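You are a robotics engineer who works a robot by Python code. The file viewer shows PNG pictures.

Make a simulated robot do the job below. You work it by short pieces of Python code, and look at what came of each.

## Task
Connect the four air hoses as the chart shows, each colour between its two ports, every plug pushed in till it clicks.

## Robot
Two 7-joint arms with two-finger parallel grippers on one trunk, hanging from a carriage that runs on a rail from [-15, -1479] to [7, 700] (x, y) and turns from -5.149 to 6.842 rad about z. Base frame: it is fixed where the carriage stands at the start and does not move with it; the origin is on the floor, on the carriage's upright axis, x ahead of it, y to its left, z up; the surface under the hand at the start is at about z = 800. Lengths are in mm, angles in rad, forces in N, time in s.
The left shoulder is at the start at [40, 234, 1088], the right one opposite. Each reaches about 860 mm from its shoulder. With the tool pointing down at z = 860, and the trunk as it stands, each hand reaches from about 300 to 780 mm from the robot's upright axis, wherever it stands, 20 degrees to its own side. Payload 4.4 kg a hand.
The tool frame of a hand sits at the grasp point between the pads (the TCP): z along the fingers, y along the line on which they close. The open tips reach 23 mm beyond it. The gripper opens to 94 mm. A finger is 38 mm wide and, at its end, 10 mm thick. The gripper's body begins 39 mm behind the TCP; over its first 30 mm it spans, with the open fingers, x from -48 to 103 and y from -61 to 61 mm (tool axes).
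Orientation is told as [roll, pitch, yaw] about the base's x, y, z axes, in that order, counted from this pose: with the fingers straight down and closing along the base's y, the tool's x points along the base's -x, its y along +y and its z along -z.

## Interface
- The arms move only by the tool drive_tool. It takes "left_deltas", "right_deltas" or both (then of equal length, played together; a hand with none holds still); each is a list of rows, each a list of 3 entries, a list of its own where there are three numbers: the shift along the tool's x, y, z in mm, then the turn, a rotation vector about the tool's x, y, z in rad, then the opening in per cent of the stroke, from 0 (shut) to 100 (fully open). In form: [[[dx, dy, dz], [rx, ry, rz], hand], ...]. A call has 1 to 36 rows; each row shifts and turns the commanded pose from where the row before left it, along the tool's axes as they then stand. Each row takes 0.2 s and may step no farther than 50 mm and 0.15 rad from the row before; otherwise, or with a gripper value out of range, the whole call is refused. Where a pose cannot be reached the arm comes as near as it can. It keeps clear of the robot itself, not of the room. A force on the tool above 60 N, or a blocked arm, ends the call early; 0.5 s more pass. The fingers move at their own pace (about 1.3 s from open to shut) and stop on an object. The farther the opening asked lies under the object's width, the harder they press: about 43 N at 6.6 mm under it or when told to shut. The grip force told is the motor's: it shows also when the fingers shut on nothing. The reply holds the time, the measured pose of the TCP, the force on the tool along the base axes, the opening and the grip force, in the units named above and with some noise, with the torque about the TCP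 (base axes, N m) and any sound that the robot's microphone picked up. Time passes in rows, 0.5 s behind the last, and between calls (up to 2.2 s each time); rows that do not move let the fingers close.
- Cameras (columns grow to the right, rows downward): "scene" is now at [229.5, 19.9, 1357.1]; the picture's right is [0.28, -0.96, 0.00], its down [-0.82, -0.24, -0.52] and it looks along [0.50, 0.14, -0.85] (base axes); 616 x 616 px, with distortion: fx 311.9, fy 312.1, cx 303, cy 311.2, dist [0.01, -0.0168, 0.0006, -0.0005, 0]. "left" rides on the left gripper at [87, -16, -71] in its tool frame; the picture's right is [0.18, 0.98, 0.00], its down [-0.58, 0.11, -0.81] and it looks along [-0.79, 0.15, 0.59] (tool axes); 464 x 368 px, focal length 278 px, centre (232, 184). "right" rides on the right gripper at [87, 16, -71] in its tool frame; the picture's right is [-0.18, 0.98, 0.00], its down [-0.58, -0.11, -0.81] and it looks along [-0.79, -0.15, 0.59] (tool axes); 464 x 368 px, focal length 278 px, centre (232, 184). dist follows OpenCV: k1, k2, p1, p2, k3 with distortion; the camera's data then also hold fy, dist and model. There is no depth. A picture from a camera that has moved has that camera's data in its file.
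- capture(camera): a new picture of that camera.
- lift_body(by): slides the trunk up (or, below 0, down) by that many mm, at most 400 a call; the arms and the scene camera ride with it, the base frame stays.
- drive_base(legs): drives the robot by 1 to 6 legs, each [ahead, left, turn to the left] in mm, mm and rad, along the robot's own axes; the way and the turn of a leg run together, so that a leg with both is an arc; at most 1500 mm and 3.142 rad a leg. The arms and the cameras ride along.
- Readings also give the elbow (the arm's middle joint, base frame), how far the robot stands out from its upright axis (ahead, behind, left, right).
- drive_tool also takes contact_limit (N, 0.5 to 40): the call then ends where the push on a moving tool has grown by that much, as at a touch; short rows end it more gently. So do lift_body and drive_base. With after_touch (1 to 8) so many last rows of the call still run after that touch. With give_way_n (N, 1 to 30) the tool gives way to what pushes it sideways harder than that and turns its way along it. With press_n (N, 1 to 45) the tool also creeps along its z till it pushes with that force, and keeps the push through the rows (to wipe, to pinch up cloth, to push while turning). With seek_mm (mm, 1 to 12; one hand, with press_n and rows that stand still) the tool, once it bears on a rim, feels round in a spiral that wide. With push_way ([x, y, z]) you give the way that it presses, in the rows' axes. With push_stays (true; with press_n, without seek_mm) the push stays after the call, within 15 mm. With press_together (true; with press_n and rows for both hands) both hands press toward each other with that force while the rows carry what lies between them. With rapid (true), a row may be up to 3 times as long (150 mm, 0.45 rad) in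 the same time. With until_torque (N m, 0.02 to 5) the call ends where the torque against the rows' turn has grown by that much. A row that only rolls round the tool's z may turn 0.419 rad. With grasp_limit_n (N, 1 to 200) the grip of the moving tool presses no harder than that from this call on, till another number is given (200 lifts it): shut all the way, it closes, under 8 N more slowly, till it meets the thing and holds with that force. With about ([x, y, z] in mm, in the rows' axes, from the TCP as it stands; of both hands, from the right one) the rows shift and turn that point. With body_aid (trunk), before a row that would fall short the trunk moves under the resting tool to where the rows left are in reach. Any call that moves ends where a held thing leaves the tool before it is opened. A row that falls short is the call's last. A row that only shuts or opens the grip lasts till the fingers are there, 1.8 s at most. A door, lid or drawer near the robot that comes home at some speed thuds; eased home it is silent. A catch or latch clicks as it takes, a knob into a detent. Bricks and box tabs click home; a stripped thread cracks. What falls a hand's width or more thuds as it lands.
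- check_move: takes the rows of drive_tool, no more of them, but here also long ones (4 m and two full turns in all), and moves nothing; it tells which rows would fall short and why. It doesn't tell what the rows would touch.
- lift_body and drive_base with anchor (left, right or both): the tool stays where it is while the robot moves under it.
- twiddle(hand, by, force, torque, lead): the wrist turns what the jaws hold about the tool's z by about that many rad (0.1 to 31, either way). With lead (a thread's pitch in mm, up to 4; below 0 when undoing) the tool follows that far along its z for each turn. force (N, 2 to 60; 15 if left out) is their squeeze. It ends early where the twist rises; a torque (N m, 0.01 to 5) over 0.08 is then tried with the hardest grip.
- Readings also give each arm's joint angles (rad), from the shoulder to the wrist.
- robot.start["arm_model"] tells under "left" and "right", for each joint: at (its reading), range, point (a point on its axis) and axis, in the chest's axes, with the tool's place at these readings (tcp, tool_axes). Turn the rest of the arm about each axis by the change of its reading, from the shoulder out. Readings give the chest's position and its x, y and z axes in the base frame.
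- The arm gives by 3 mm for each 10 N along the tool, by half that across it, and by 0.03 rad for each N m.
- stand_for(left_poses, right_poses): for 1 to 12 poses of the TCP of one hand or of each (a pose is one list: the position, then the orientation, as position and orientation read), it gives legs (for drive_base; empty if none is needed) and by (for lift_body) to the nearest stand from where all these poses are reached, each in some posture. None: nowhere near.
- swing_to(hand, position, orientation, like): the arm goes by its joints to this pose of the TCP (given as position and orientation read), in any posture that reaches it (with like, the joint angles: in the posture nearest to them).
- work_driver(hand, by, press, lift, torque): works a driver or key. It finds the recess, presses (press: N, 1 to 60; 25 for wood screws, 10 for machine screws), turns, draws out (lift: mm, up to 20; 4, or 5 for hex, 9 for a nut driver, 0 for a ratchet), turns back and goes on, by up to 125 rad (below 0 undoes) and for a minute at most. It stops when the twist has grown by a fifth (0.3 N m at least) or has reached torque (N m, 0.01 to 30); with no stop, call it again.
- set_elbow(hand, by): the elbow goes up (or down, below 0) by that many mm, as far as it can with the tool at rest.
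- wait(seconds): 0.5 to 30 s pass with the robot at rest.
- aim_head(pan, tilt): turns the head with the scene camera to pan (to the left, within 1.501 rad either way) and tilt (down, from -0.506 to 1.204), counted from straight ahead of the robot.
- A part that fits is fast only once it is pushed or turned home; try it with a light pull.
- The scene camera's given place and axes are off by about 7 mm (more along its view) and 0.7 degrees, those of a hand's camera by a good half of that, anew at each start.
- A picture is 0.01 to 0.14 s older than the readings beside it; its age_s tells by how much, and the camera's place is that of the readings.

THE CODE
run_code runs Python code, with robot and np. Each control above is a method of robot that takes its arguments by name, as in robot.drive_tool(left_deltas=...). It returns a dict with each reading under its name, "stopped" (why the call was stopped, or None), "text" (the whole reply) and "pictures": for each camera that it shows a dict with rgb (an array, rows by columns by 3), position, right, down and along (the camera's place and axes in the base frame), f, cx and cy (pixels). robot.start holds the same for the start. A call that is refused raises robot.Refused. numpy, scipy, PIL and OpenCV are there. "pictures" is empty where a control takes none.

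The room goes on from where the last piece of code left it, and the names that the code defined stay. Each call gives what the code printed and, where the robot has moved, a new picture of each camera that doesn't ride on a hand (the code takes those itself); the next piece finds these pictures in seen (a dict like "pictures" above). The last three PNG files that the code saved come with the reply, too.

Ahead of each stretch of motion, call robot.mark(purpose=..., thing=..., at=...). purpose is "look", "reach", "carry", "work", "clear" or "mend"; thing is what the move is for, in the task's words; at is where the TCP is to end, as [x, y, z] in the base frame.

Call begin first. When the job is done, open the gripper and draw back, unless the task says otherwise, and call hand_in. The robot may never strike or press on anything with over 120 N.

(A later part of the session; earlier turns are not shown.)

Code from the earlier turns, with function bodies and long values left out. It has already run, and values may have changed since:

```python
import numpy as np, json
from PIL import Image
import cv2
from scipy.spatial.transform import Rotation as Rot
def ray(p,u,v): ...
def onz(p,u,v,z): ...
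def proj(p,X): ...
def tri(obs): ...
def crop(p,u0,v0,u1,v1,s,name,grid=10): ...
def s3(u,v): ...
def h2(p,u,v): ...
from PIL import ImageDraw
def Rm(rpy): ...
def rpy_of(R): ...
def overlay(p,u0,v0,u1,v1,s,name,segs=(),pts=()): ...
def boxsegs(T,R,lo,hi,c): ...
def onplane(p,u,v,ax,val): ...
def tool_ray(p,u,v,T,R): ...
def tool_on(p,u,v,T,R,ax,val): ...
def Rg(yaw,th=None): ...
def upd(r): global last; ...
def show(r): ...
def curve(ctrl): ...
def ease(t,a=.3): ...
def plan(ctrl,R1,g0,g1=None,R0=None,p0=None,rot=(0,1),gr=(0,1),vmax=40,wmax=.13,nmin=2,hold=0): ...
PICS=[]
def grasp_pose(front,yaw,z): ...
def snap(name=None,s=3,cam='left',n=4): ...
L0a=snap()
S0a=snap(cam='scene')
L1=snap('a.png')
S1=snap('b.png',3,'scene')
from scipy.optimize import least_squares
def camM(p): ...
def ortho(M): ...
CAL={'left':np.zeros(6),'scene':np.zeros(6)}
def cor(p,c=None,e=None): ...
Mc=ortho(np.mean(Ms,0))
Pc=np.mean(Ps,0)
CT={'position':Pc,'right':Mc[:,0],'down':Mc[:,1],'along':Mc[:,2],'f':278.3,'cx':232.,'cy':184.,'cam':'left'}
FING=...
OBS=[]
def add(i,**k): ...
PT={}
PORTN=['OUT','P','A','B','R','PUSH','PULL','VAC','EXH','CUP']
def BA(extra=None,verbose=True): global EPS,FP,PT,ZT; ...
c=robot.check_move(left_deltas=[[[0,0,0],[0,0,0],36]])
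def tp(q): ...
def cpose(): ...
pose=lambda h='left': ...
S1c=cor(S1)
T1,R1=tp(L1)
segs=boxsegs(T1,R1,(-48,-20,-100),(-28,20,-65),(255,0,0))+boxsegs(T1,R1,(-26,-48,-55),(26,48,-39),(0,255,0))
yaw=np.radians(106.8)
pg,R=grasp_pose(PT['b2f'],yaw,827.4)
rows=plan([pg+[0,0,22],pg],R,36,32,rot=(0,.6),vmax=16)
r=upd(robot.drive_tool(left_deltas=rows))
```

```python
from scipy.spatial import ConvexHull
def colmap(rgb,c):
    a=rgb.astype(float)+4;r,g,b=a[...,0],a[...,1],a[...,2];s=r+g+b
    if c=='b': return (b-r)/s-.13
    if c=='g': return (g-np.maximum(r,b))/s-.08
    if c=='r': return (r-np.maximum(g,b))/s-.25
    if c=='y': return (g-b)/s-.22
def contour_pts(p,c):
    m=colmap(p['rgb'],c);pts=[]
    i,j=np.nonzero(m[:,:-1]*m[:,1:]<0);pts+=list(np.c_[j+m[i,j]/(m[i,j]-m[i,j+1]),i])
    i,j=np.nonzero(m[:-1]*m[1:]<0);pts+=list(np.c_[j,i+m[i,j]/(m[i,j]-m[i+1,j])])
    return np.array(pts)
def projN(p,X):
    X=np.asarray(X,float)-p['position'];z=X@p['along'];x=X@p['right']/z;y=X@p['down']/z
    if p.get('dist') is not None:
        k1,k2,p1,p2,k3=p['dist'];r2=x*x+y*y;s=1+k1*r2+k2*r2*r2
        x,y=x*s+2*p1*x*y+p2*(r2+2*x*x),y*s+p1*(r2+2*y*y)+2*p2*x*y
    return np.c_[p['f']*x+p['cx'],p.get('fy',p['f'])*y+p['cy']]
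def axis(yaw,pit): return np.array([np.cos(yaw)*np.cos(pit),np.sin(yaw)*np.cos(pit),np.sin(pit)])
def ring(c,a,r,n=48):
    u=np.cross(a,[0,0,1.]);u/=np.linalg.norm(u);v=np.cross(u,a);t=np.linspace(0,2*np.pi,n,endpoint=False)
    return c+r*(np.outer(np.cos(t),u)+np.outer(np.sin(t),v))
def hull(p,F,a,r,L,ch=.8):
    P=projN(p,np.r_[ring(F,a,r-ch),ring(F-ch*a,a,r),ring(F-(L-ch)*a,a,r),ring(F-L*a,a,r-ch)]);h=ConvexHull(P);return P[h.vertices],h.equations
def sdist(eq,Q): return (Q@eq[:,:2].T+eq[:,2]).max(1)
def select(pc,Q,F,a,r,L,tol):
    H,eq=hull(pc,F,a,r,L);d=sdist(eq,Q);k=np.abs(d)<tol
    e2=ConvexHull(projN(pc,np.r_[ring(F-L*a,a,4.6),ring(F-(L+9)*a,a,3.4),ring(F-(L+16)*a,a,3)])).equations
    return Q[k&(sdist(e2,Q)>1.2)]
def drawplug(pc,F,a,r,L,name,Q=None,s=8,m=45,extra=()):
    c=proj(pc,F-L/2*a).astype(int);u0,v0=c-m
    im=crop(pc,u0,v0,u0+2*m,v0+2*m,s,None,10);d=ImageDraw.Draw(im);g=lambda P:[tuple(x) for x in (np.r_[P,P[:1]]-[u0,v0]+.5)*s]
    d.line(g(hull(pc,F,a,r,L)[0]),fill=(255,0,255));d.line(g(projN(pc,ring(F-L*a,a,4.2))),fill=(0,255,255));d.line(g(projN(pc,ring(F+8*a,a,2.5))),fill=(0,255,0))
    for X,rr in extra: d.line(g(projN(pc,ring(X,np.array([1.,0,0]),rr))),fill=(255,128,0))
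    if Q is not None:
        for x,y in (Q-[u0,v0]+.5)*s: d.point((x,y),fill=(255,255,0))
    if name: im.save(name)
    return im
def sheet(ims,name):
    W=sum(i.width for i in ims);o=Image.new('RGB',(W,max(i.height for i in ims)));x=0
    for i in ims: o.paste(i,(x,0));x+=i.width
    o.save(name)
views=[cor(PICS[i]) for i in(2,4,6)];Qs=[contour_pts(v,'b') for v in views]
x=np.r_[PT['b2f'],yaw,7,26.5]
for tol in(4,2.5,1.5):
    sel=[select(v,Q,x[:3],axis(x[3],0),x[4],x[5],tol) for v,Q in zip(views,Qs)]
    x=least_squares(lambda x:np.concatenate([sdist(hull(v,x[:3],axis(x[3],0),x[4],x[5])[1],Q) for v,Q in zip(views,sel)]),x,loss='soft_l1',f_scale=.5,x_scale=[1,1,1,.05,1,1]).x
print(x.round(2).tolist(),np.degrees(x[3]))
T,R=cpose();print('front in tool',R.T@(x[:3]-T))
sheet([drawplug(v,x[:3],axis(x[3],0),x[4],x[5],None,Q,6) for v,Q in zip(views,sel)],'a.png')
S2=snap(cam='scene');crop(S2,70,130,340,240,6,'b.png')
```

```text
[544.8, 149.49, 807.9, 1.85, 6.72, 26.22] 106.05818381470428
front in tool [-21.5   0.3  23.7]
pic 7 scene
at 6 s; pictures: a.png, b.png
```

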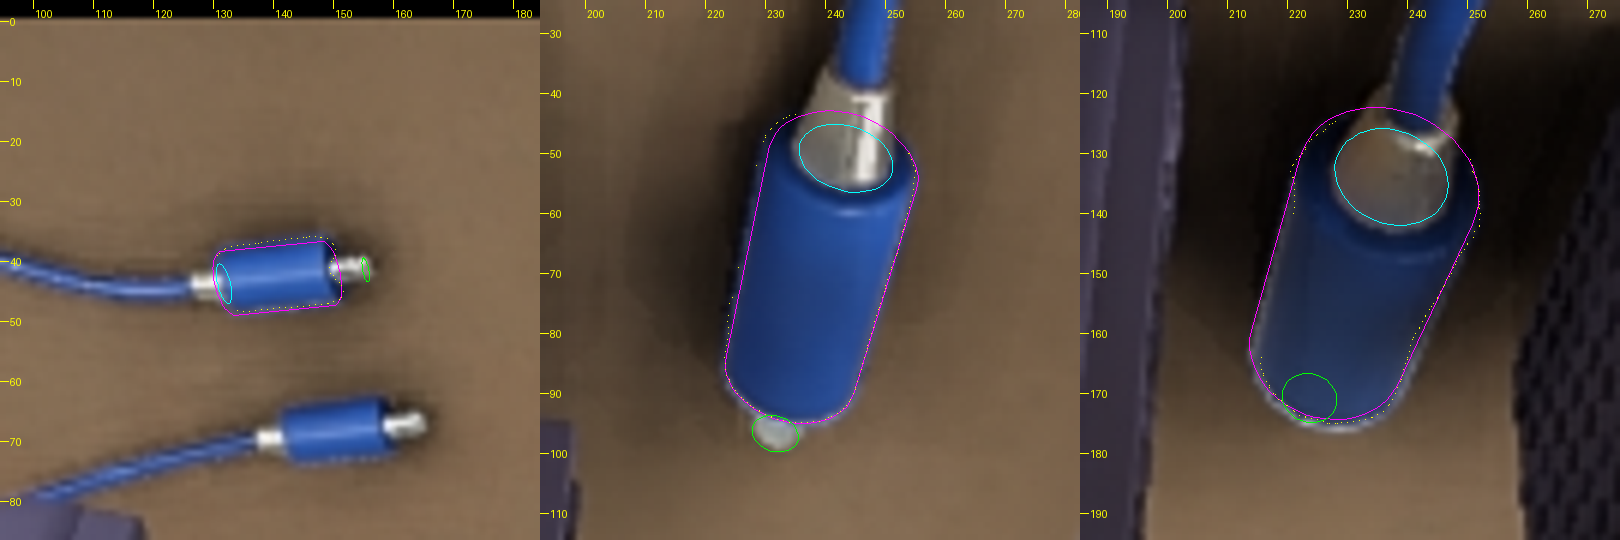

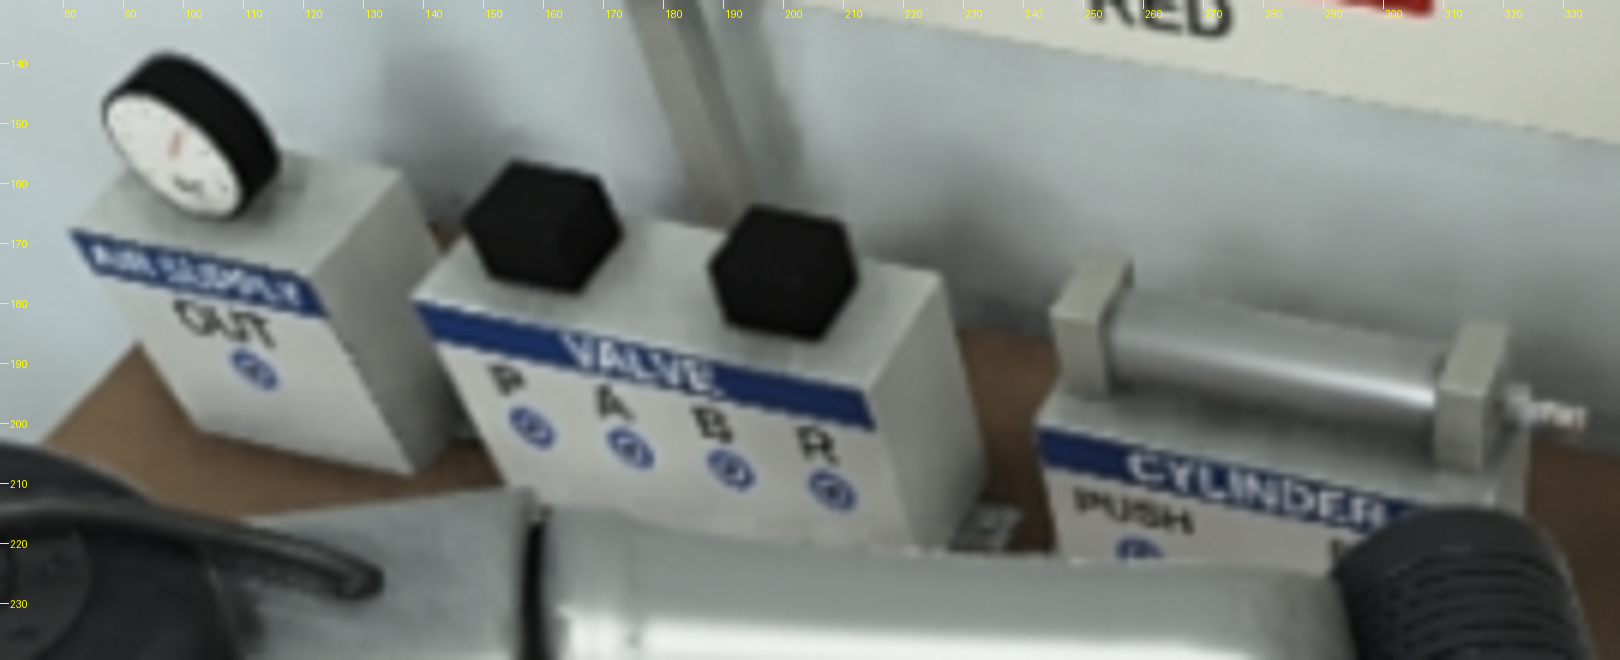

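```python
r=upd(robot.drive_tool(left_deltas=[[[0,0,0],[0,0,0],0]]));show(r)
L3=snap('a.png')
add(7,OUT=(111.8,191,.4),P=(158,200.7,.4),A=(174.4,204.2,.4),B=(191.3,207.8,.4),R=(208.2,211.3,.4))
for n,u,v in[('OUT',111.8,191),('P',158,200.7),('A',174.4,204.2),('B',191.3,207.8),('R',208.2,211.3)]: print(n,onz(cor(S2),u,v,845))
print(onz(cor(S2),103,201.3,800),onz(cor(S2),138.5,208.5,800))
def tview(q): # the picture with the camera placed in the tool frame
    t=cor(CT);t['rgb']=q['rgb'];return t
def fit_held(q,c,F0=(-21.5,0,23.7),name='b.png',prior=1.):
    # work in a frame with x along the nominal plug axis, z up (tool at 10 deg tilt, yaw 0, TCP at origin)
    R=Rg(0);t=tview(q);v=dict(t);v['position']=R@t['position']
    for k in('right','down','along'): v[k]=R@t[k]
    Q=contour_pts(v,c);x=np.r_[R@np.array(F0),0,0];x0=x.copy()
    for tol in(5,3,1.5):
        sel=select(v,Q,x[:3],axis(x[3],x[4]),6.8,26.2,tol)
        x=least_squares(lambda x:np.r_[sdist(hull(v,x[:3],axis(x[3],x[4]),6.8,26.2)[1],sel)*.4,(x-x0)/np.array([1.5,.4,.7,.02,.04])/prior],x,loss='soft_l1',f_scale=.5,x_scale=[1,1,1,.05,.05]).x
    im=drawplug(v,x[:3],axis(x[3],x[4]),6.8,26.2,name,sel,9)
    print('held: front',x[:3],'yaw,pitch deg',np.degrees(x[3:]),'n',len(sel))
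    return x
h=fit_held(L3,'b')
```

```text
stopped: None
time: 6.9
left_position: [553.2, 124.8, 827.0]
left_orientation: [-0.005, -0.174, 1.865]
left_wrist_force: [1.3, 0.0, 0.2]
left_mean force: [0.11, -0.1, 0.01]
left_torque: [0.03, 0.02, 0.02]
left_width: 11.9
left_gripper_force: 42.8
left_joint angles: [1.527, 0.44, -1.791, 1.539, -1.637, 1.501, -0.164]
left_elbow: [388.1, 366.5, 1065.6]
left joints allow a turn about the tool's z of: [2.793, -3.142]
robot x, y, heading: [-0.9, 0.2, 0.0]
pic 8 left
OUT [726.7 656.7 845. ]
P [725.1 527.3 845. ]
A [724.5 482.9 845. ]
B [723.9 438.  845. ]
R [723.7 394.1 845. ]
[728.5 711.7 800. ] [728.8 605.9 800. ]
held: front [ 25.4  -0.  -19.6] yaw,pitch deg [-0.  -0.4] n 72
at 7 s; pictures: scene, a.png, b.png
```

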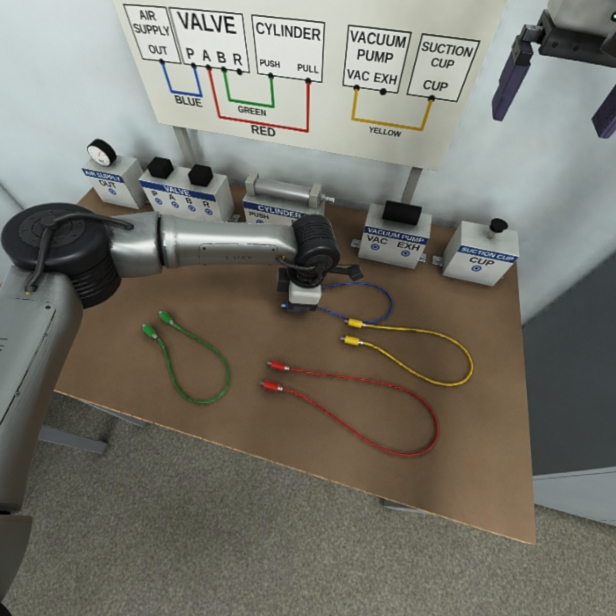

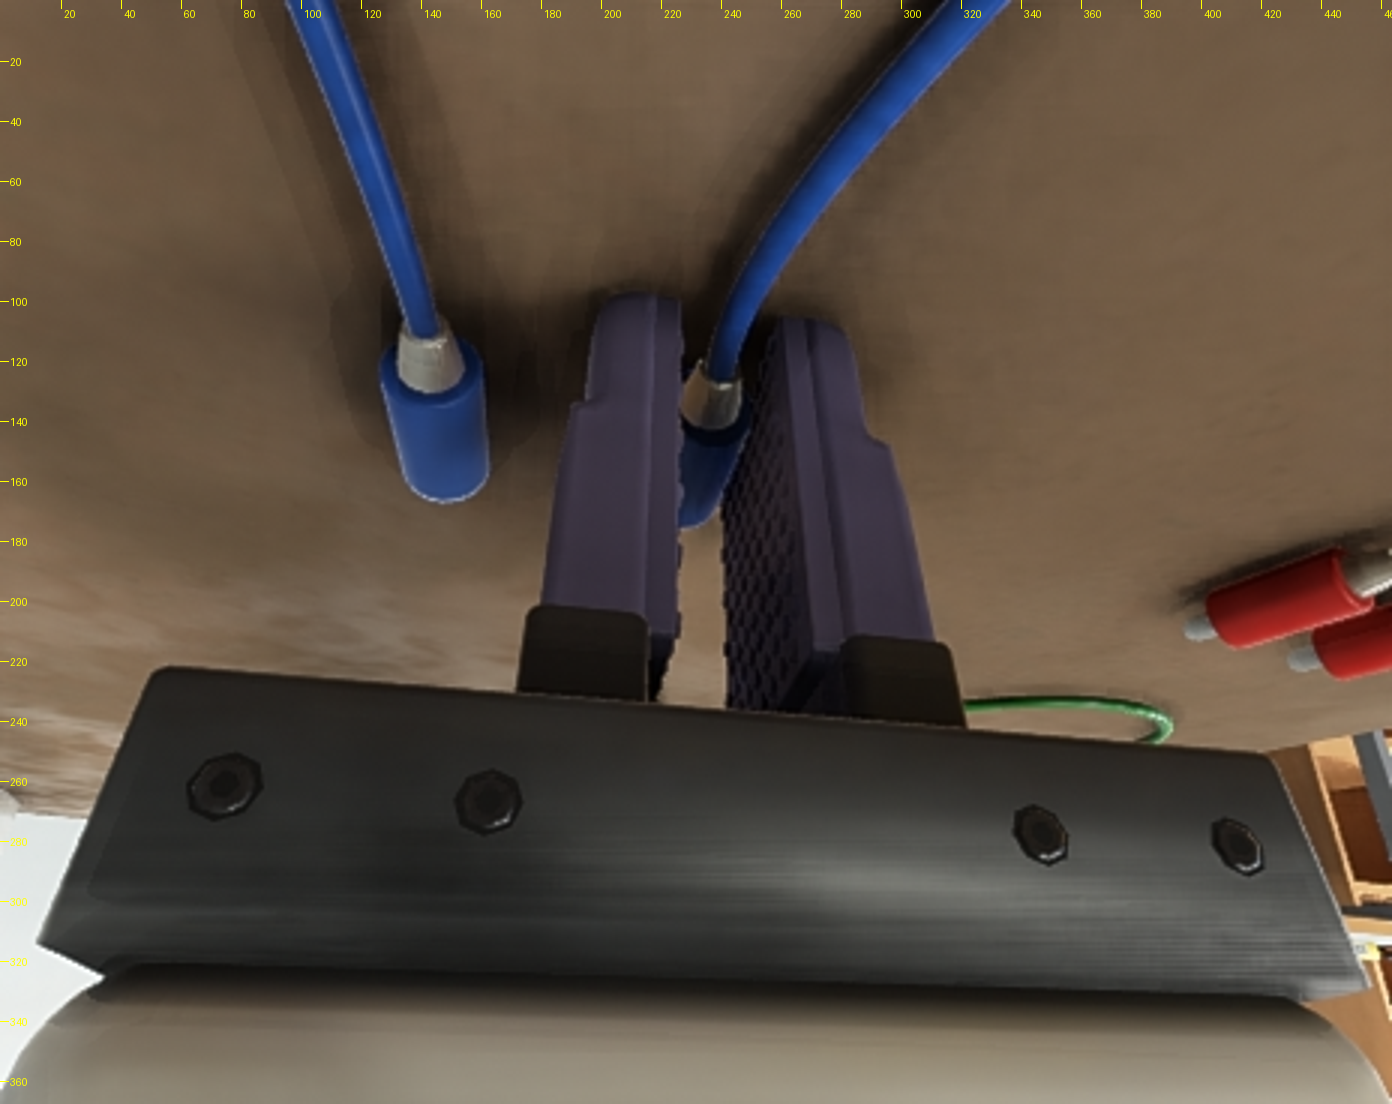

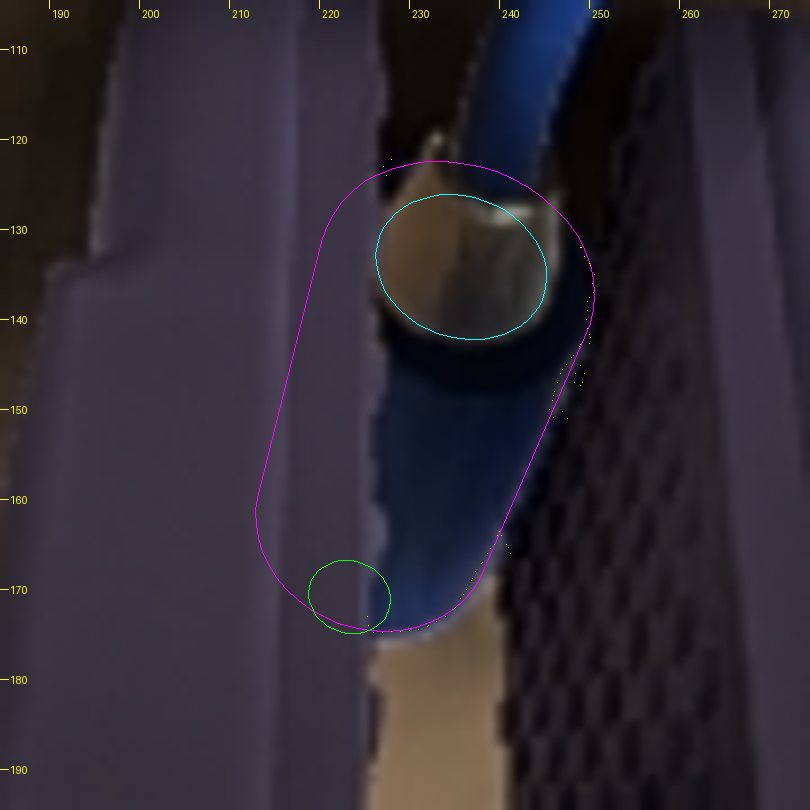

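```python
HELD=np.array([25.4,0,-19.7])
T,R=cpose()
tgt=np.array([615,215,895.])
rows=plan([T+[0,4,45],[570,185,895],tgt],Rg(0),0,rot=(.15,1),wmax=.14)
print(len(rows),robot.check_move(left_deltas=rows)['text'])
robot.mark(purpose='carry',thing='blue hose, first plug, to AIR SUPPLY OUT',at=[700,657,865])
r=upd(robot.drive_tool(left_deltas=rows));show(r)
print(cpose()[0],rpy_of(cpose()[1]).round(3).tolist())
L4=snap('a.png')
h=fit_held(L4,'b')
```

```text
21 every row is in reach
stopped: None
time: 11.3
left_position: [614.5, 215.5, 895.3]
left_orientation: [-0.002, -0.173, 0.008]
left_wrist_force: [0.0, -0.4, -1.1]
left_torque: [-0.01, 0.03, 0.0]
left_width: 11.8
left_gripper_force: 42.5
left_joint angles: [1.649, 0.661, -1.777, 1.534, -1.637, 1.302, -2.246]
left_elbow: [355.2, 439.6, 1106.7]
left joints allow a turn about the tool's z of: [0.698, -5.236]
robot x, y, heading: [-0.9, 0.2, 0.0]
[614.6 216.3 895. ] [-0.005, -0.176, 0.006]
pic 9 left
held: front [ 25.2   1.2 -19.7] yaw,pitch deg [ 1.  -2.2] n 81
at 11 s; pictures: scene, a.png, b.png
```

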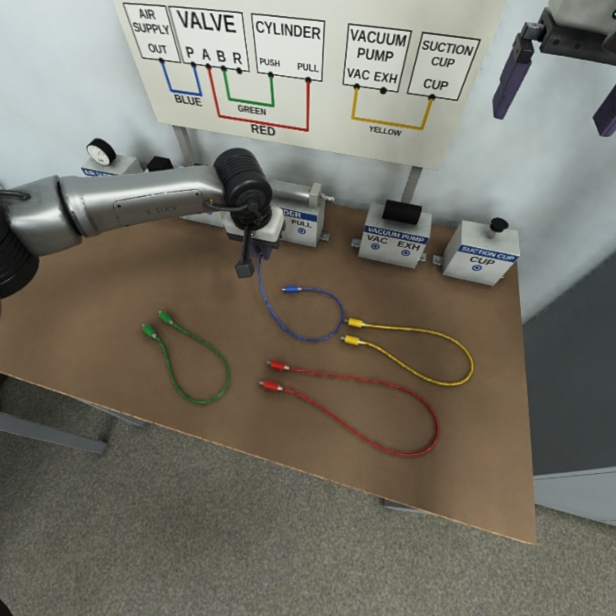

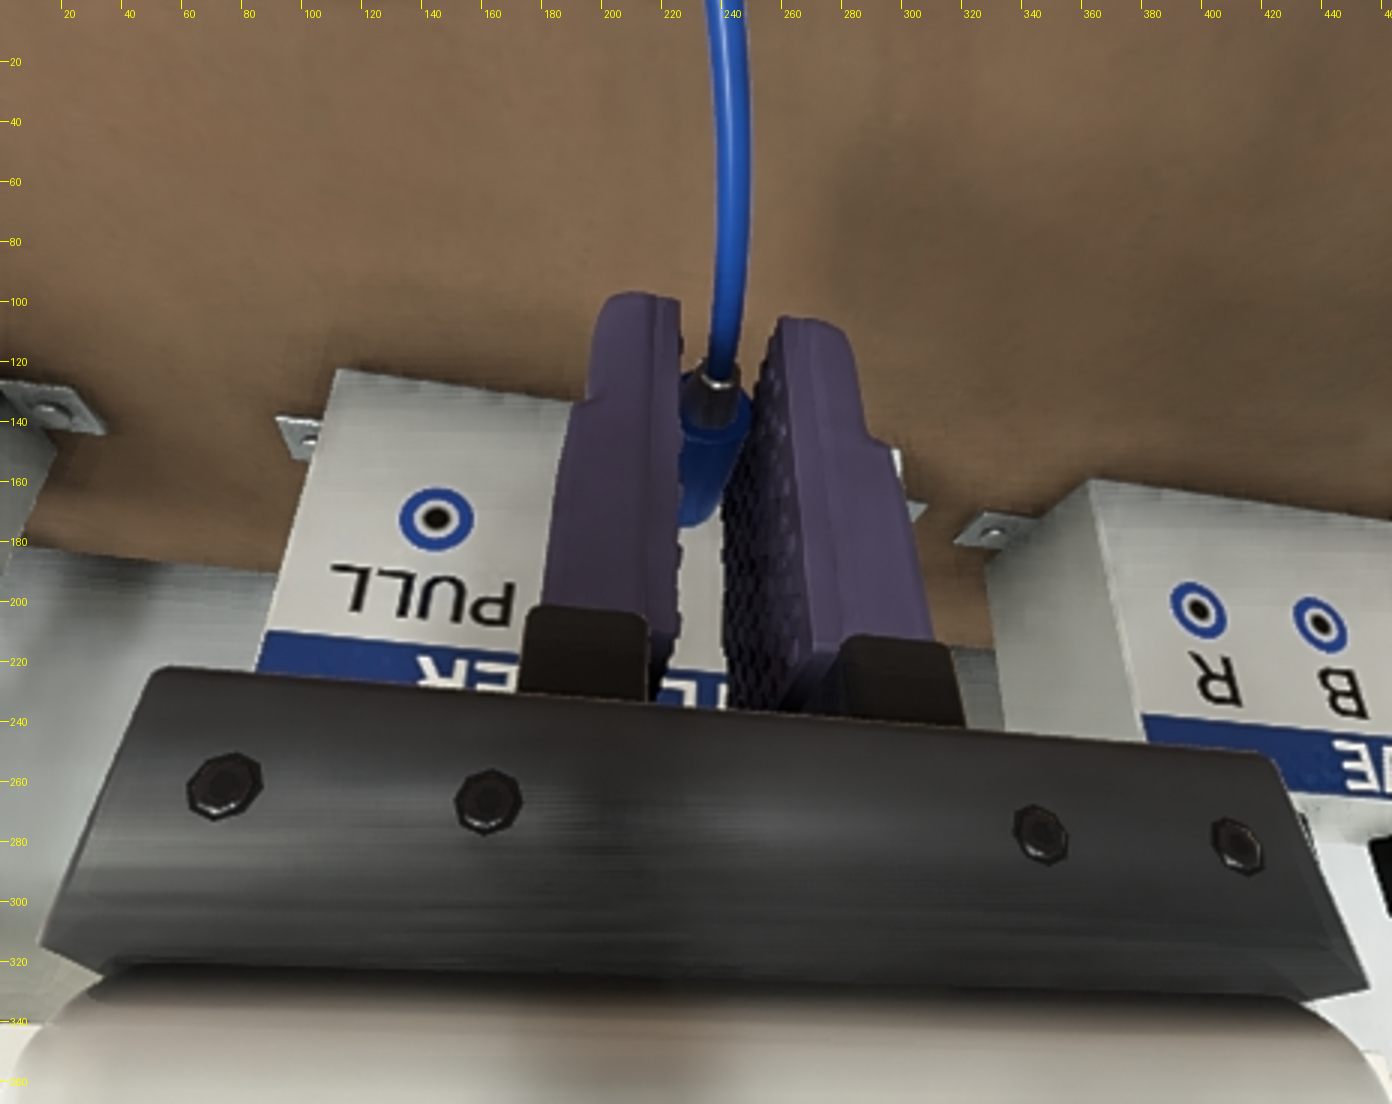

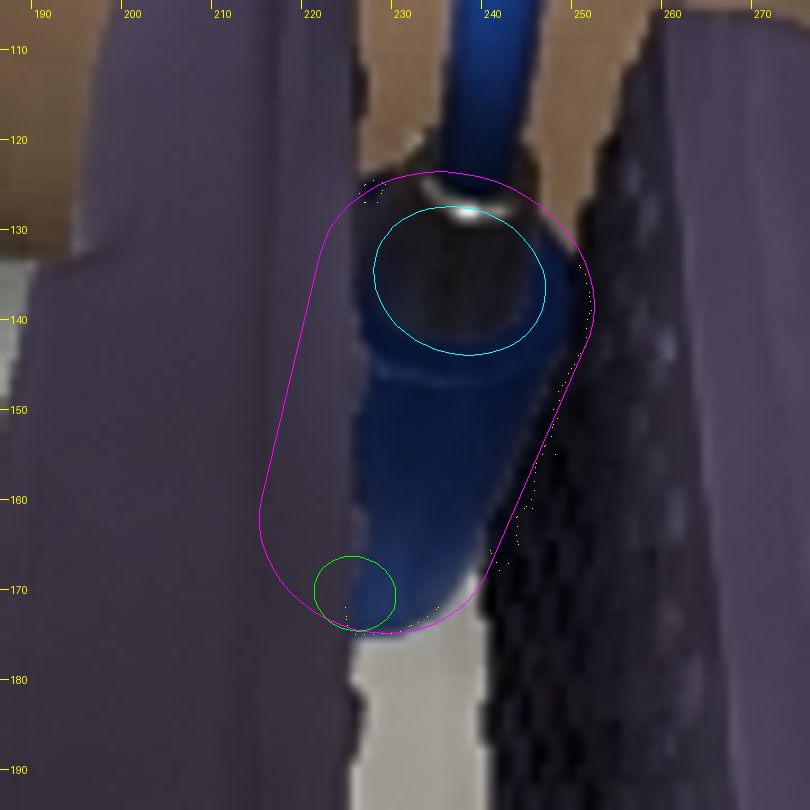

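```python
def find_port(q,X,name=None):
    pc=cor(q);c=proj(pc,X);rr=projN(pc,ring(np.array(X,float),np.array([1.,0,0]),9.));rad=np.abs(rr-c).max()
    a=q['rgb'].astype(float);m=(a[...,2]-a[...,0])
    u0,v0=np.maximum((c-rad*1.7-2).astype(int),0);u1,v1=(c+rad*1.7+3).astype(int)
    w=m[v0:v1,u0:u1];k=6;W=cv2.resize(w,None,fx=k,fy=k,interpolation=cv2.INTER_CUBIC)
    th=(np.percentile(W,30)+np.percentile(W,97))/2
    cs,_=cv2.findContours((W>th).astype(np.uint8),cv2.RETR_EXTERNAL,cv2.CHAIN_APPROX_NONE)
    cs=[x for x in cs if len(x)>12];cc=(c-[u0,v0])*k
    best=max(cs,key=lambda x:cv2.contourArea(x)/(1+(np.linalg.norm(x[:,0].mean(0)-cc)/(rad*k*.6))**4))
    e=cv2.fitEllipse(best);ce=(np.array(e[0])+.5)/k-.5+[u0,v0]
    # perspective: centre of the ellipse is not quite the centre of the circle
    e2=cv2.fitEllipse((rr*50).astype(np.float32));ce=ce-(np.array(e2[0])/50-c)
    return ce,np.array(e[1])/k,np.array(e2[1])/50,c
def addport(i,n,X=None,s=.3):
    X=PT[n] if X is None else X
    ce,ax,ax2,c=find_port(PICS[i],X);print(i,n,ce.round(2).tolist(),'pred',c,'axes',ax,ax2)
    global OBS
    OBS=[o for o in OBS if not(o[0]==i and o[1]==n)];OBS.append((i,n,ce[0],ce[1],s))
for n in('PULL','R'): addport(9,n)
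addport(9,'B',[724,438,845])
for n in('PULL','PUSH','R','EXH'): addport(2,n)
addport(2,'B',[724,438,845])
add(9,cbr=(112.3,122.3),vbr=(363,159))
add(6,b2r=(236.5,133.7,1),b1r=(142.7,121,1),r1t=(397.5,208.5,1),r2t=(432,218.5,1))
FING+=[(30.3,1,-1,202.3,95.5),(30.3,1,1,281,108.3),(11.9,1,-1,226,99.5),(11.9,1,1,259.5,105)]
BA()
r=upd(robot.drive_base(legs=[[3,330,0]]));show(r)
print(cpose()[0],rpy_of(cpose()[1]).round(3).tolist())
L5=snap('a.png');S5=snap(cam='scene')
```

```text
9 PULL [145.05, 172.55] pred [146.  172.6] axes [20.5 24.2] [20.1 23.7]
9 R [399.08, 202.96] pred [400.  203.5] axes [14.8 21.5] [14.3 20.9]
9 B [439.68, 207.87] pred [440.3 208.4] axes [13.7 21.6] [13.2 20.8]
2 PULL [159.43, 148.03] pred [159.5 148. ] axes [ 8.  11.2] [ 7.3 10.1]
2 PUSH [213.32, 155.04] pred [213.4 155.2] axes [ 7.8 10.6] [7.  9.5]
2 R [278.08, 163.49] pred [278.3 163.4] axes [ 7.4 10.4] [6.5 9.2]
2 EXH [19.86, 129.81] pred [ 20.2 129.9] axes [ 8.1 13.9] [ 7.3 12.6]
2 B [299.03, 166.09] pred [299.2 166.1] axes [ 7.2 10.2] [6.3 9.1]
cost 10.184765548895005 203 left [-1.2 -2.1  1.1 -5.3  5.2  2.2] [0.3 0.5 0.7 2.4 2.5 2.3] scene [-0.4  4.2 -2.2 -6.3  0.1  6.4] [2.8 3.2 2.2 4.7 4.1 3.3] k [  0.9  18.3  22.9 800.4 845. ] [0.2 0.2 0.4 0.7 0.9]
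A [724.8 482.2 845. ] [2.1 1.8 1. ]
B [724.3 437.5 845. ] [1.3 1.1 0.9]
EXH [718.5 -68.  845. ] [1.5 1.1 1. ]
OUT [727.2 655.8 845. ] [2.7 2.6 1. ]
P [725.5 526.5 845. ] [2.3 2.  1. ]
PULL [721.4 164.2 845.1] [1.1 0.6 0.9]
PUSH [722.9 264.5 845. ] [1.2 0.8 1. ]
R [723.9 393.4 845. ] [1.2 1.  0.9]
b1f [582.6 161.1 807.6] [0.6 0.7 0.8]
b1r [590.2 135.7 807.6] [0.4 0.7 0.8]
b1t [580.6 168.6 807.3] [0.6 0.7 0.8]
b2f [544.6 149.6 807.4] [0.6 0.7 0.8]
b2r [552.3 124.4 807.4] [0.5 0.6 0.7]
b2t [542.3 156.8 807.4] [0.6 0.7 0.8]
cbl [724.4 299.6 800.4] [1.4 1.1 0.7]
cbr [723.  129.6 800.4] [1.  0.8 0.7]
g1t [460.2 391.9 807.5] [0.9 1.  0.9]
r1t [415.8 144.1 807.4] [1.  0.9 0.8]
r2t [376.  144.1 807.3] [1.1 0.9 0.8]
vbr [725.3 366.  800.4] [1.2 1.  0.7]
fing [-0.1 -0.5 -0.5  0.8 -0.4 -0.1 -0.1  0.5 -0.1  0.2 -0.1  0.   0.3 -0.1
  0.4  0.2 -0.  -0.4 -0.1 -0.2 -0.2 -0.5]
stopped: None
time: 13.9
left_position: [618.7, 542.6, 896.4]
left_orientation: [-0.001, -0.173, 0.008]
left_wrist_force: [-0.6, 0.5, 0.2]
left_torque: [0.02, -0.03, 0.01]
left_width: 11.8
left_gripper_force: 43.3
left_joint angles: [1.649, 0.661, -1.777, 1.534, -1.637, 1.302, -2.244]
left_elbow: [360.2, 770.9, 1104.1]
robot x, y, heading: [-1.8, 327.5, 0.0]
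[618.9 542.7 895.3] [-0.004, -0.174, 0.007]
pic 10 left
pic 11 scene
at 14 s; pictures: scene, a.png
```

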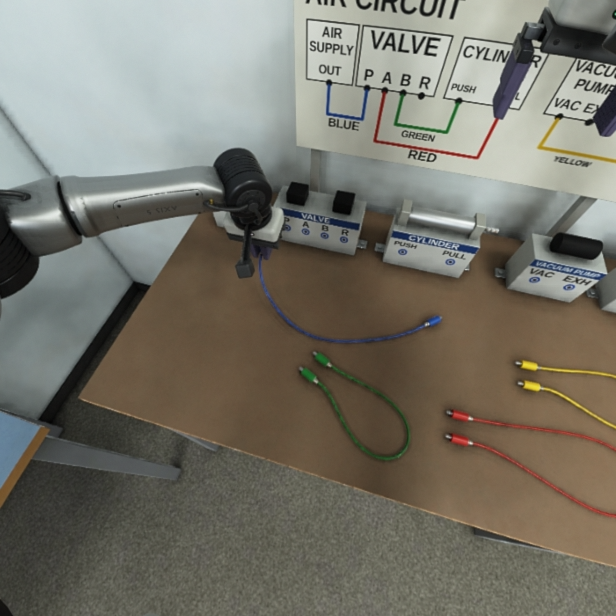

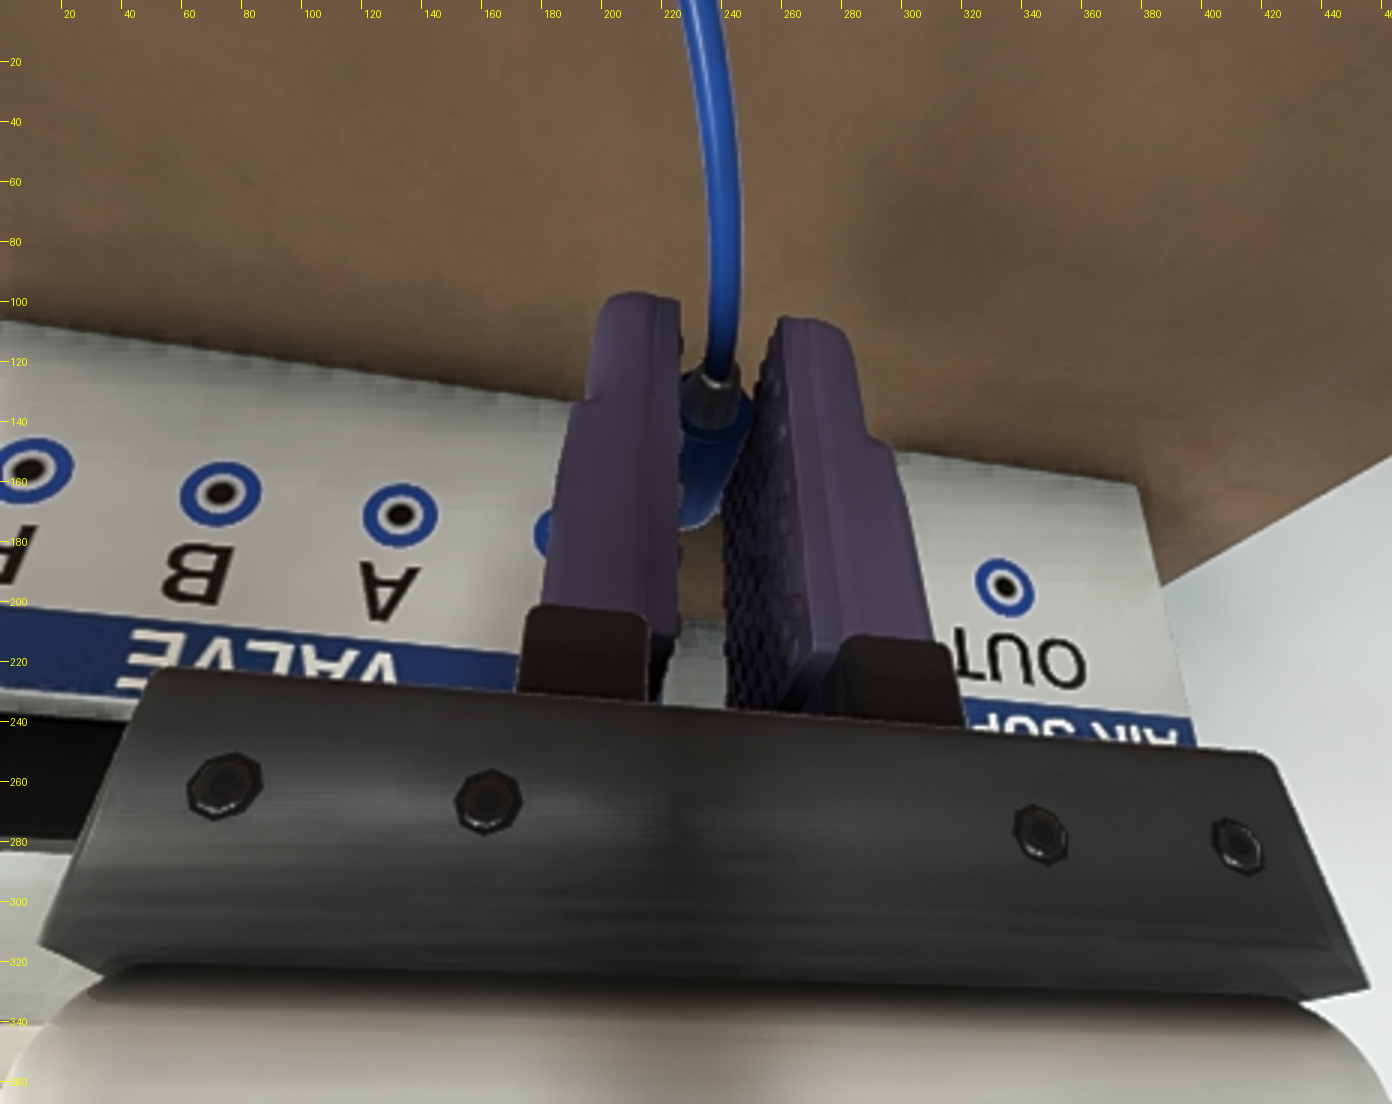

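```python
for n in('A','B','OUT'): addport(10,n)
add(10,R=(9.8,156,.5))
for n in('A','B','R','PUSH','PULL','EXH'): addport(11,n,s=.3)
for n in('PUSH','PULL','EXH'): addport(3,n,s=.3)
for n in('OUT','P','A','B','R'): addport(7,n,s=.3)
addport(3,'VAC',[719.5,0,845]);addport(11,'VAC',[719.5,0,845]);addport(3,'CUP',onz(cor(S0a),476,268.3,845))
BA()
P=np.array([PT[n] for n in PORTN]);print(np.polyfit(P[:,1],P[:,0],1).tolist())
print(onz(cor(L5),379,161,ZT),onz(cor(L5),298,150,ZT),onz(cor(L5),5,106.5,ZT),onz(cor(L5),190,133.5,ZT))
```

```text
10 A [133.02, 171.24] pred [134.3 171. ] axes [20.6 24.6] [20.2 24.2]
10 B [73.16, 164.08] pred [ 73.2 163.6] axes [20.8 27. ] [20.4 26.6]
10 OUT [334.42, 195.43] pred [336.3 195.6] axes [16.5 21.5] [16.1 21. ]
11 A [305.26, 231.08] pred [304.8 230.9] axes [6.9 9.1] [5.7 8. ]
11 B [324.2, 235.19] pred [324.1 235. ] axes [6.9 9.4] [5.8 8.1]
11 R [343.54, 239.12] pred [343.5 239. ] axes [7.1 9.2] [5.9 8.2]
11 PUSH [402.3, 251.4] pred [402.3 251.2] axes [6.9 9.9] [5.9 8.8]
11 PULL [449.96, 261.48] pred [450.5 261.3] axes [ 7.2 10.7] [5.8 9.5]
11 EXH [568.85, 286.75] pred [569.7 286.8] axes [ 6.6 12.9] [ 5.4 11.6]
3 PUSH [259.72, 222.44] pred [259.7 222.4] axes [6.3 9.2] [5.2 8.1]
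3 PULL [301.28, 231.18] pred [301.3 231.3] axes [6.8 9.2] [5.6 8. ]
3 EXH [405.05, 253.11] pred [404.9 253.3] axes [ 7.1 10.1] [5.9 8.8]
7 OUT [111.91, 190.97] pred [111.8 191. ] axes [ 5.  10.2] [3.8 8.8]
7 P [158.23, 200.64] pred [158.  200.7] axes [5.4 9.7] [4.2 8.6]
7 A [174.65, 204.12] pred [174.4 204.2] axes [5.6 9.7] [4.4 8.5]
7 B [191.38, 207.64] pred [191.3 207.8] axes [5.7 9.8] [4.6 8.4]
7 R [208.29, 211.28] pred [208.3 211.3] axes [5.9 9.7] [4.7 8.3]
3 VAC [374.65, 246.85] pred [373.5 246.6] axes [7.2 9.6] [5.9 8.4]
11 VAC [534.24, 279.37] pred [533.7 279. ] axes [ 6.7 12.4] [ 5.6 11. ]
3 CUP [475.96, 268.1] pred [476.  268.3] axes [ 7.1 11.1] [5.7 9.9]
cost 11.966772520515788 243 left [-0.9 -2.1  1.1 -5.8  3.3  2.3] [0.3 0.5 0.7 2.3 2.1 1.6] scene [-3.   3.9 -3.  -6.5  4.1  7. ] [1.6 3.1 1.6 4.5 2.2 2.2] k [  0.9  18.3  22.9 800.5 845. ] [0.2 0.2 0.4 0.7 0.8]
A [725.5 480.9 845. ] [1.  0.5 0.8]
B [724.8 437.  845. ] [0.8 0.6 0.8]
CUP [ 717.6 -216.   845. ] [1.7 1.3 0.8]
EXH [719.1 -69.  844.9] [1.1 0.9 0.8]
OUT [727.4 653.8 845. ] [1.5 1.  0.8]
P [726.  525.2 845. ] [1.5 1.2 0.8]
PULL [721.9 163.8 845. ] [0.9 0.5 0.8]
PUSH [723.2 264.  845. ] [0.9 0.6 0.8]
R [724.6 393.2 844.8] [0.7 0.6 0.8]
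VAC [719.8  -3.1 844.9] [1.1 0.9 0.8]
b1f [582.7 160.9 807.7] [0.6 0.7 0.8]
b1r [590.2 135.4 807.8] [0.4 0.6 0.7]
b1t [580.7 168.4 807.4] [0.6 0.7 0.8]
b2f [544.7 149.4 807.6] [0.6 0.7 0.8]
b2r [552.4 124.2 807.5] [0.5 0.6 0.7]
b2t [542.4 156.6 807.6] [0.6 0.7 0.8]
cbl [724.7 299.1 800.5] [1.3 1.  0.7]
cbr [723.2 129.2 800.5] [1.  0.7 0.7]
g1t [460.6 391.8 807.6] [0.8 0.9 0.9]
r1t [415.8 144.4 807.4] [1.  0.8 0.8]
r2t [376.  144.4 807.3] [1.  0.8 0.8]
vbr [725.6 365.4 800.5] [1.  0.9 0.7]
fing [-0.1 -0.4 -0.4  0.9 -0.4 -0.2 -0.   0.5 -0.2  0.3 -0.1 -0.   0.3 -0.1
  0.4  0.2 -0.1 -0.5 -0.2 -0.2 -0.3 -0.6]
[0.01137381868230397, 719.993851043257]
[728.7 708.9 800.5] [729.3 623.6 800.5] [725.8 374.  800.5] [727.1 521.3 800.5]
at 14 s; pictures: none, as the robot has not moved
```

```python
YAWP=-0.011;AP=axis(YAWP,0)
def tcp_for(port,gap,held=None,th=None):
    held=HELD if held is None else held
    return np.array(port)-gap*AP-Rot.from_euler('z',YAWP).apply(held)
HELD=np.array([25.4,0,-19.8])
pre=tcp_for(PT['OUT'],18)
rows=plan([[635,625,882],pre-[28,0,0],pre],Rg(YAWP),0,vmax=30)
print(pre,len(rows),robot.check_move(left_deltas=rows)['text'])
r=upd(robot.drive_tool(left_deltas=rows));show(r)
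print(cpose()[0],rpy_of(cpose()[1]).round(3).tolist())
L6=snap('a.png');S6=snap(cam='scene')
```

```text
[684.  654.3 864.8] 7 every row is in reach
stopped: None
time: 15.6
left_position: [684.5, 653.8, 864.6]
left_orientation: [0.0, -0.174, -0.013]
left_wrist_force: [0.3, 0.3, -0.1]
left_torque: [-0.02, 0.01, 0.0]
left_width: 11.8
left_gripper_force: 42.7
left_joint angles: [1.56, 0.675, -1.747, 1.148, -1.583, 1.248, -2.667]
left_elbow: [358.1, 772.7, 1077.6]
left joints allow a turn about the tool's z of: [0.349, -5.585]
robot x, y, heading: [-1.9, 327.8, 0.0]
[683.8 654.4 864.1] [0.001, -0.173, -0.013]
pic 12 left
pic 13 scene
at 16 s; pictures: scene, a.png
```

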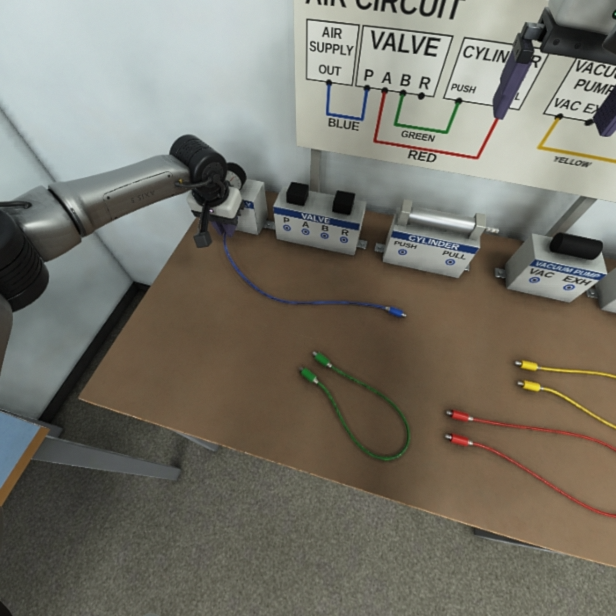

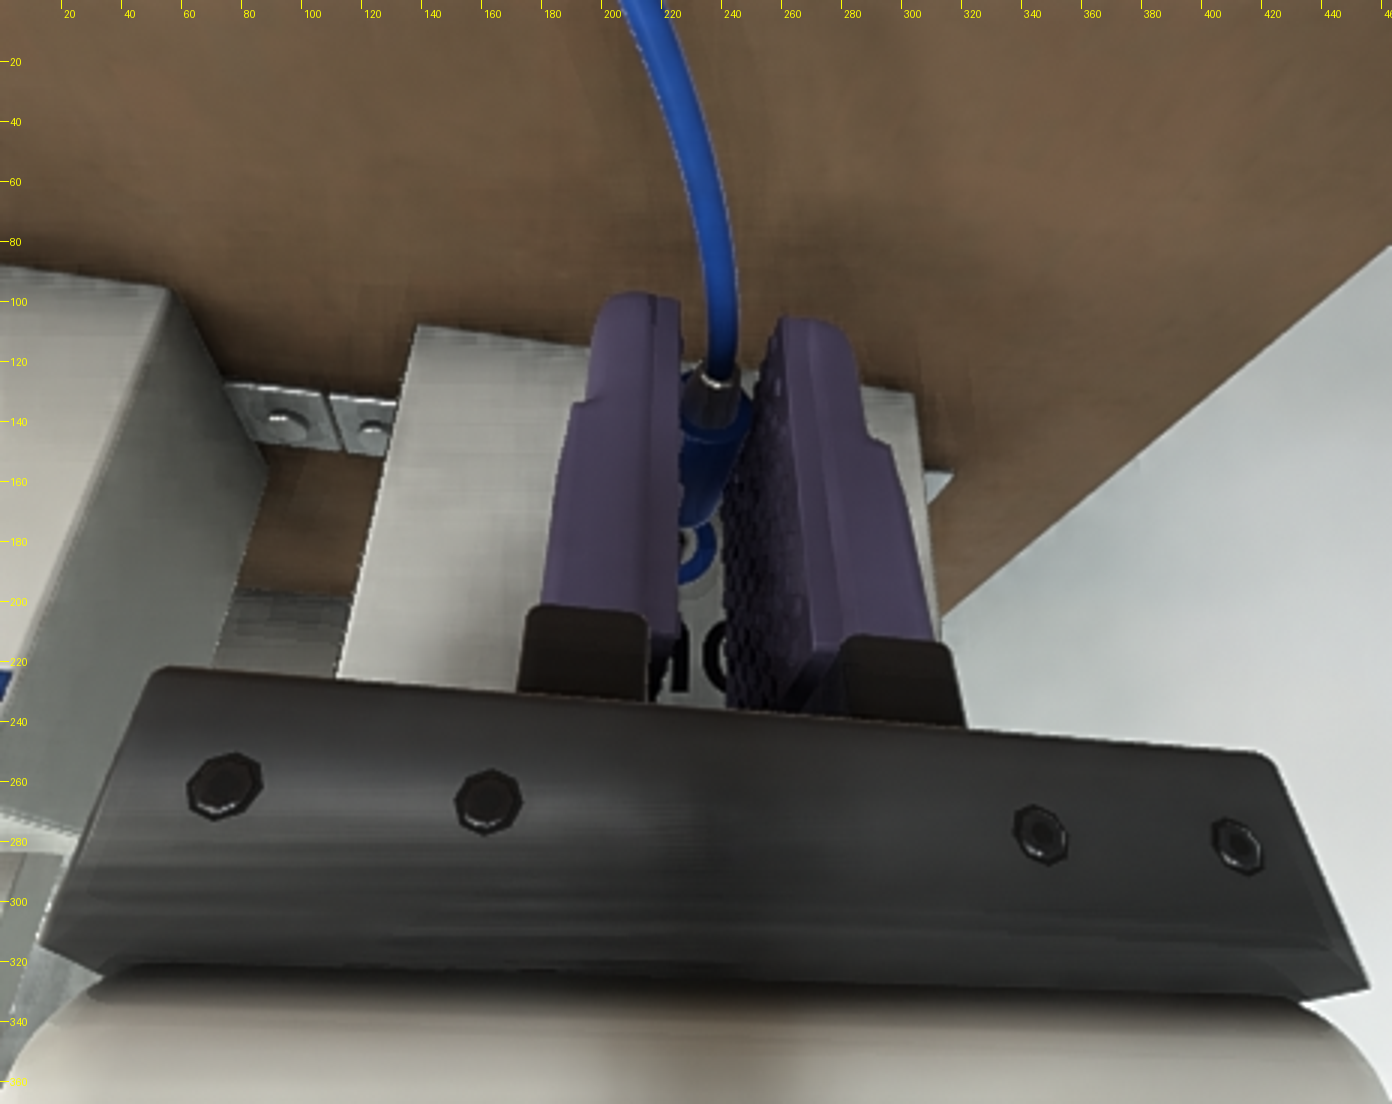

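```python
def check_port(q,n,name='a.png',held=None,s=14,win=(205,150,255,210)):
    held=HELD if held is None else held
    pc=cor(q);T,R=tp(q);Rp=R@Rg(0).T;F=T+Rp@held;a=Rp@[1,0,0]
    u0,v0,u1,v1=win
    im=crop(np.clip((q['rgb']/255.)**.6*255,0,255).astype(np.uint8),u0,v0,u1,v1,s,None,5);d=ImageDraw.Draw(im);g=lambda P:[tuple(x) for x in (np.r_[P,P[:1]]-[u0,v0]+.5)*s]
    d.line(g(hull(pc,F,a,7,26.2)[0]),fill=(255,0,255))
    for rr in(9.1,5.5,3.2): d.line(g(projN(pc,ring(PT[n],AP,rr))),fill=(255,200,0))
    hit=F+a*((PT[n]-F)@AP)/(a@AP)
    print('gap',round((PT[n]-F)@AP,1),'port minus axis',PT[n]-hit)
    if name: im.save(name)
    return im
check_port(L6,'OUT')
add(12,abr=(139.3,107.7),abl=(304.3,130.7));add(10,abl=(379,161));add(7,abl=(103,201.3),abr=(138.5,208.5))
for n in('P','A','B','R'): addport(13,n)
BA(verbose=False);print({n:PT[n] for n in('OUT','P','A','B','abr','abl')},ZT,CAL)
check_port(L6,'OUT','b.png')
```

```text
gap 18.2 port minus axis [0.  0.  0.7]
13 P [286.5, 227.39] pred [286.6 227.2] axes [6.7 9.2] [5.5 8. ]
13 A [305.17, 231.16] pred [305.3 231.1] axes [6.8 9.3] [5.7 8. ]
13 B [324.22, 235.27] pred [324.2 235.1] axes [7.  9.3] [5.8 8.1]
13 R [343.48, 239.2] pred [343.4 239.1] axes [7.2 9.2] [5.9 8.2]
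{'OUT': array([727.2, 653.8, 844.9]), 'P': array([725.7, 525.2, 844.9]), 'A': array([725.4, 480.9, 845. ]), 'B': array([724.8, 437. , 845. ]), 'abr': array([727.5, 601.1, 800.7]), 'abl': array([728.5, 708.8, 800.6])} 800.5990032870461 {'left': array([-0.9, -2.2,  1.2, -5.7,  3.4,  2.2]), 'scene': array([-2.8,  3.6, -3.1, -7. ,  3.9,  6.8])}
gap 18.1 port minus axis [0.  0.  0.7]
at 16 s; pictures: a.png, b.png
```

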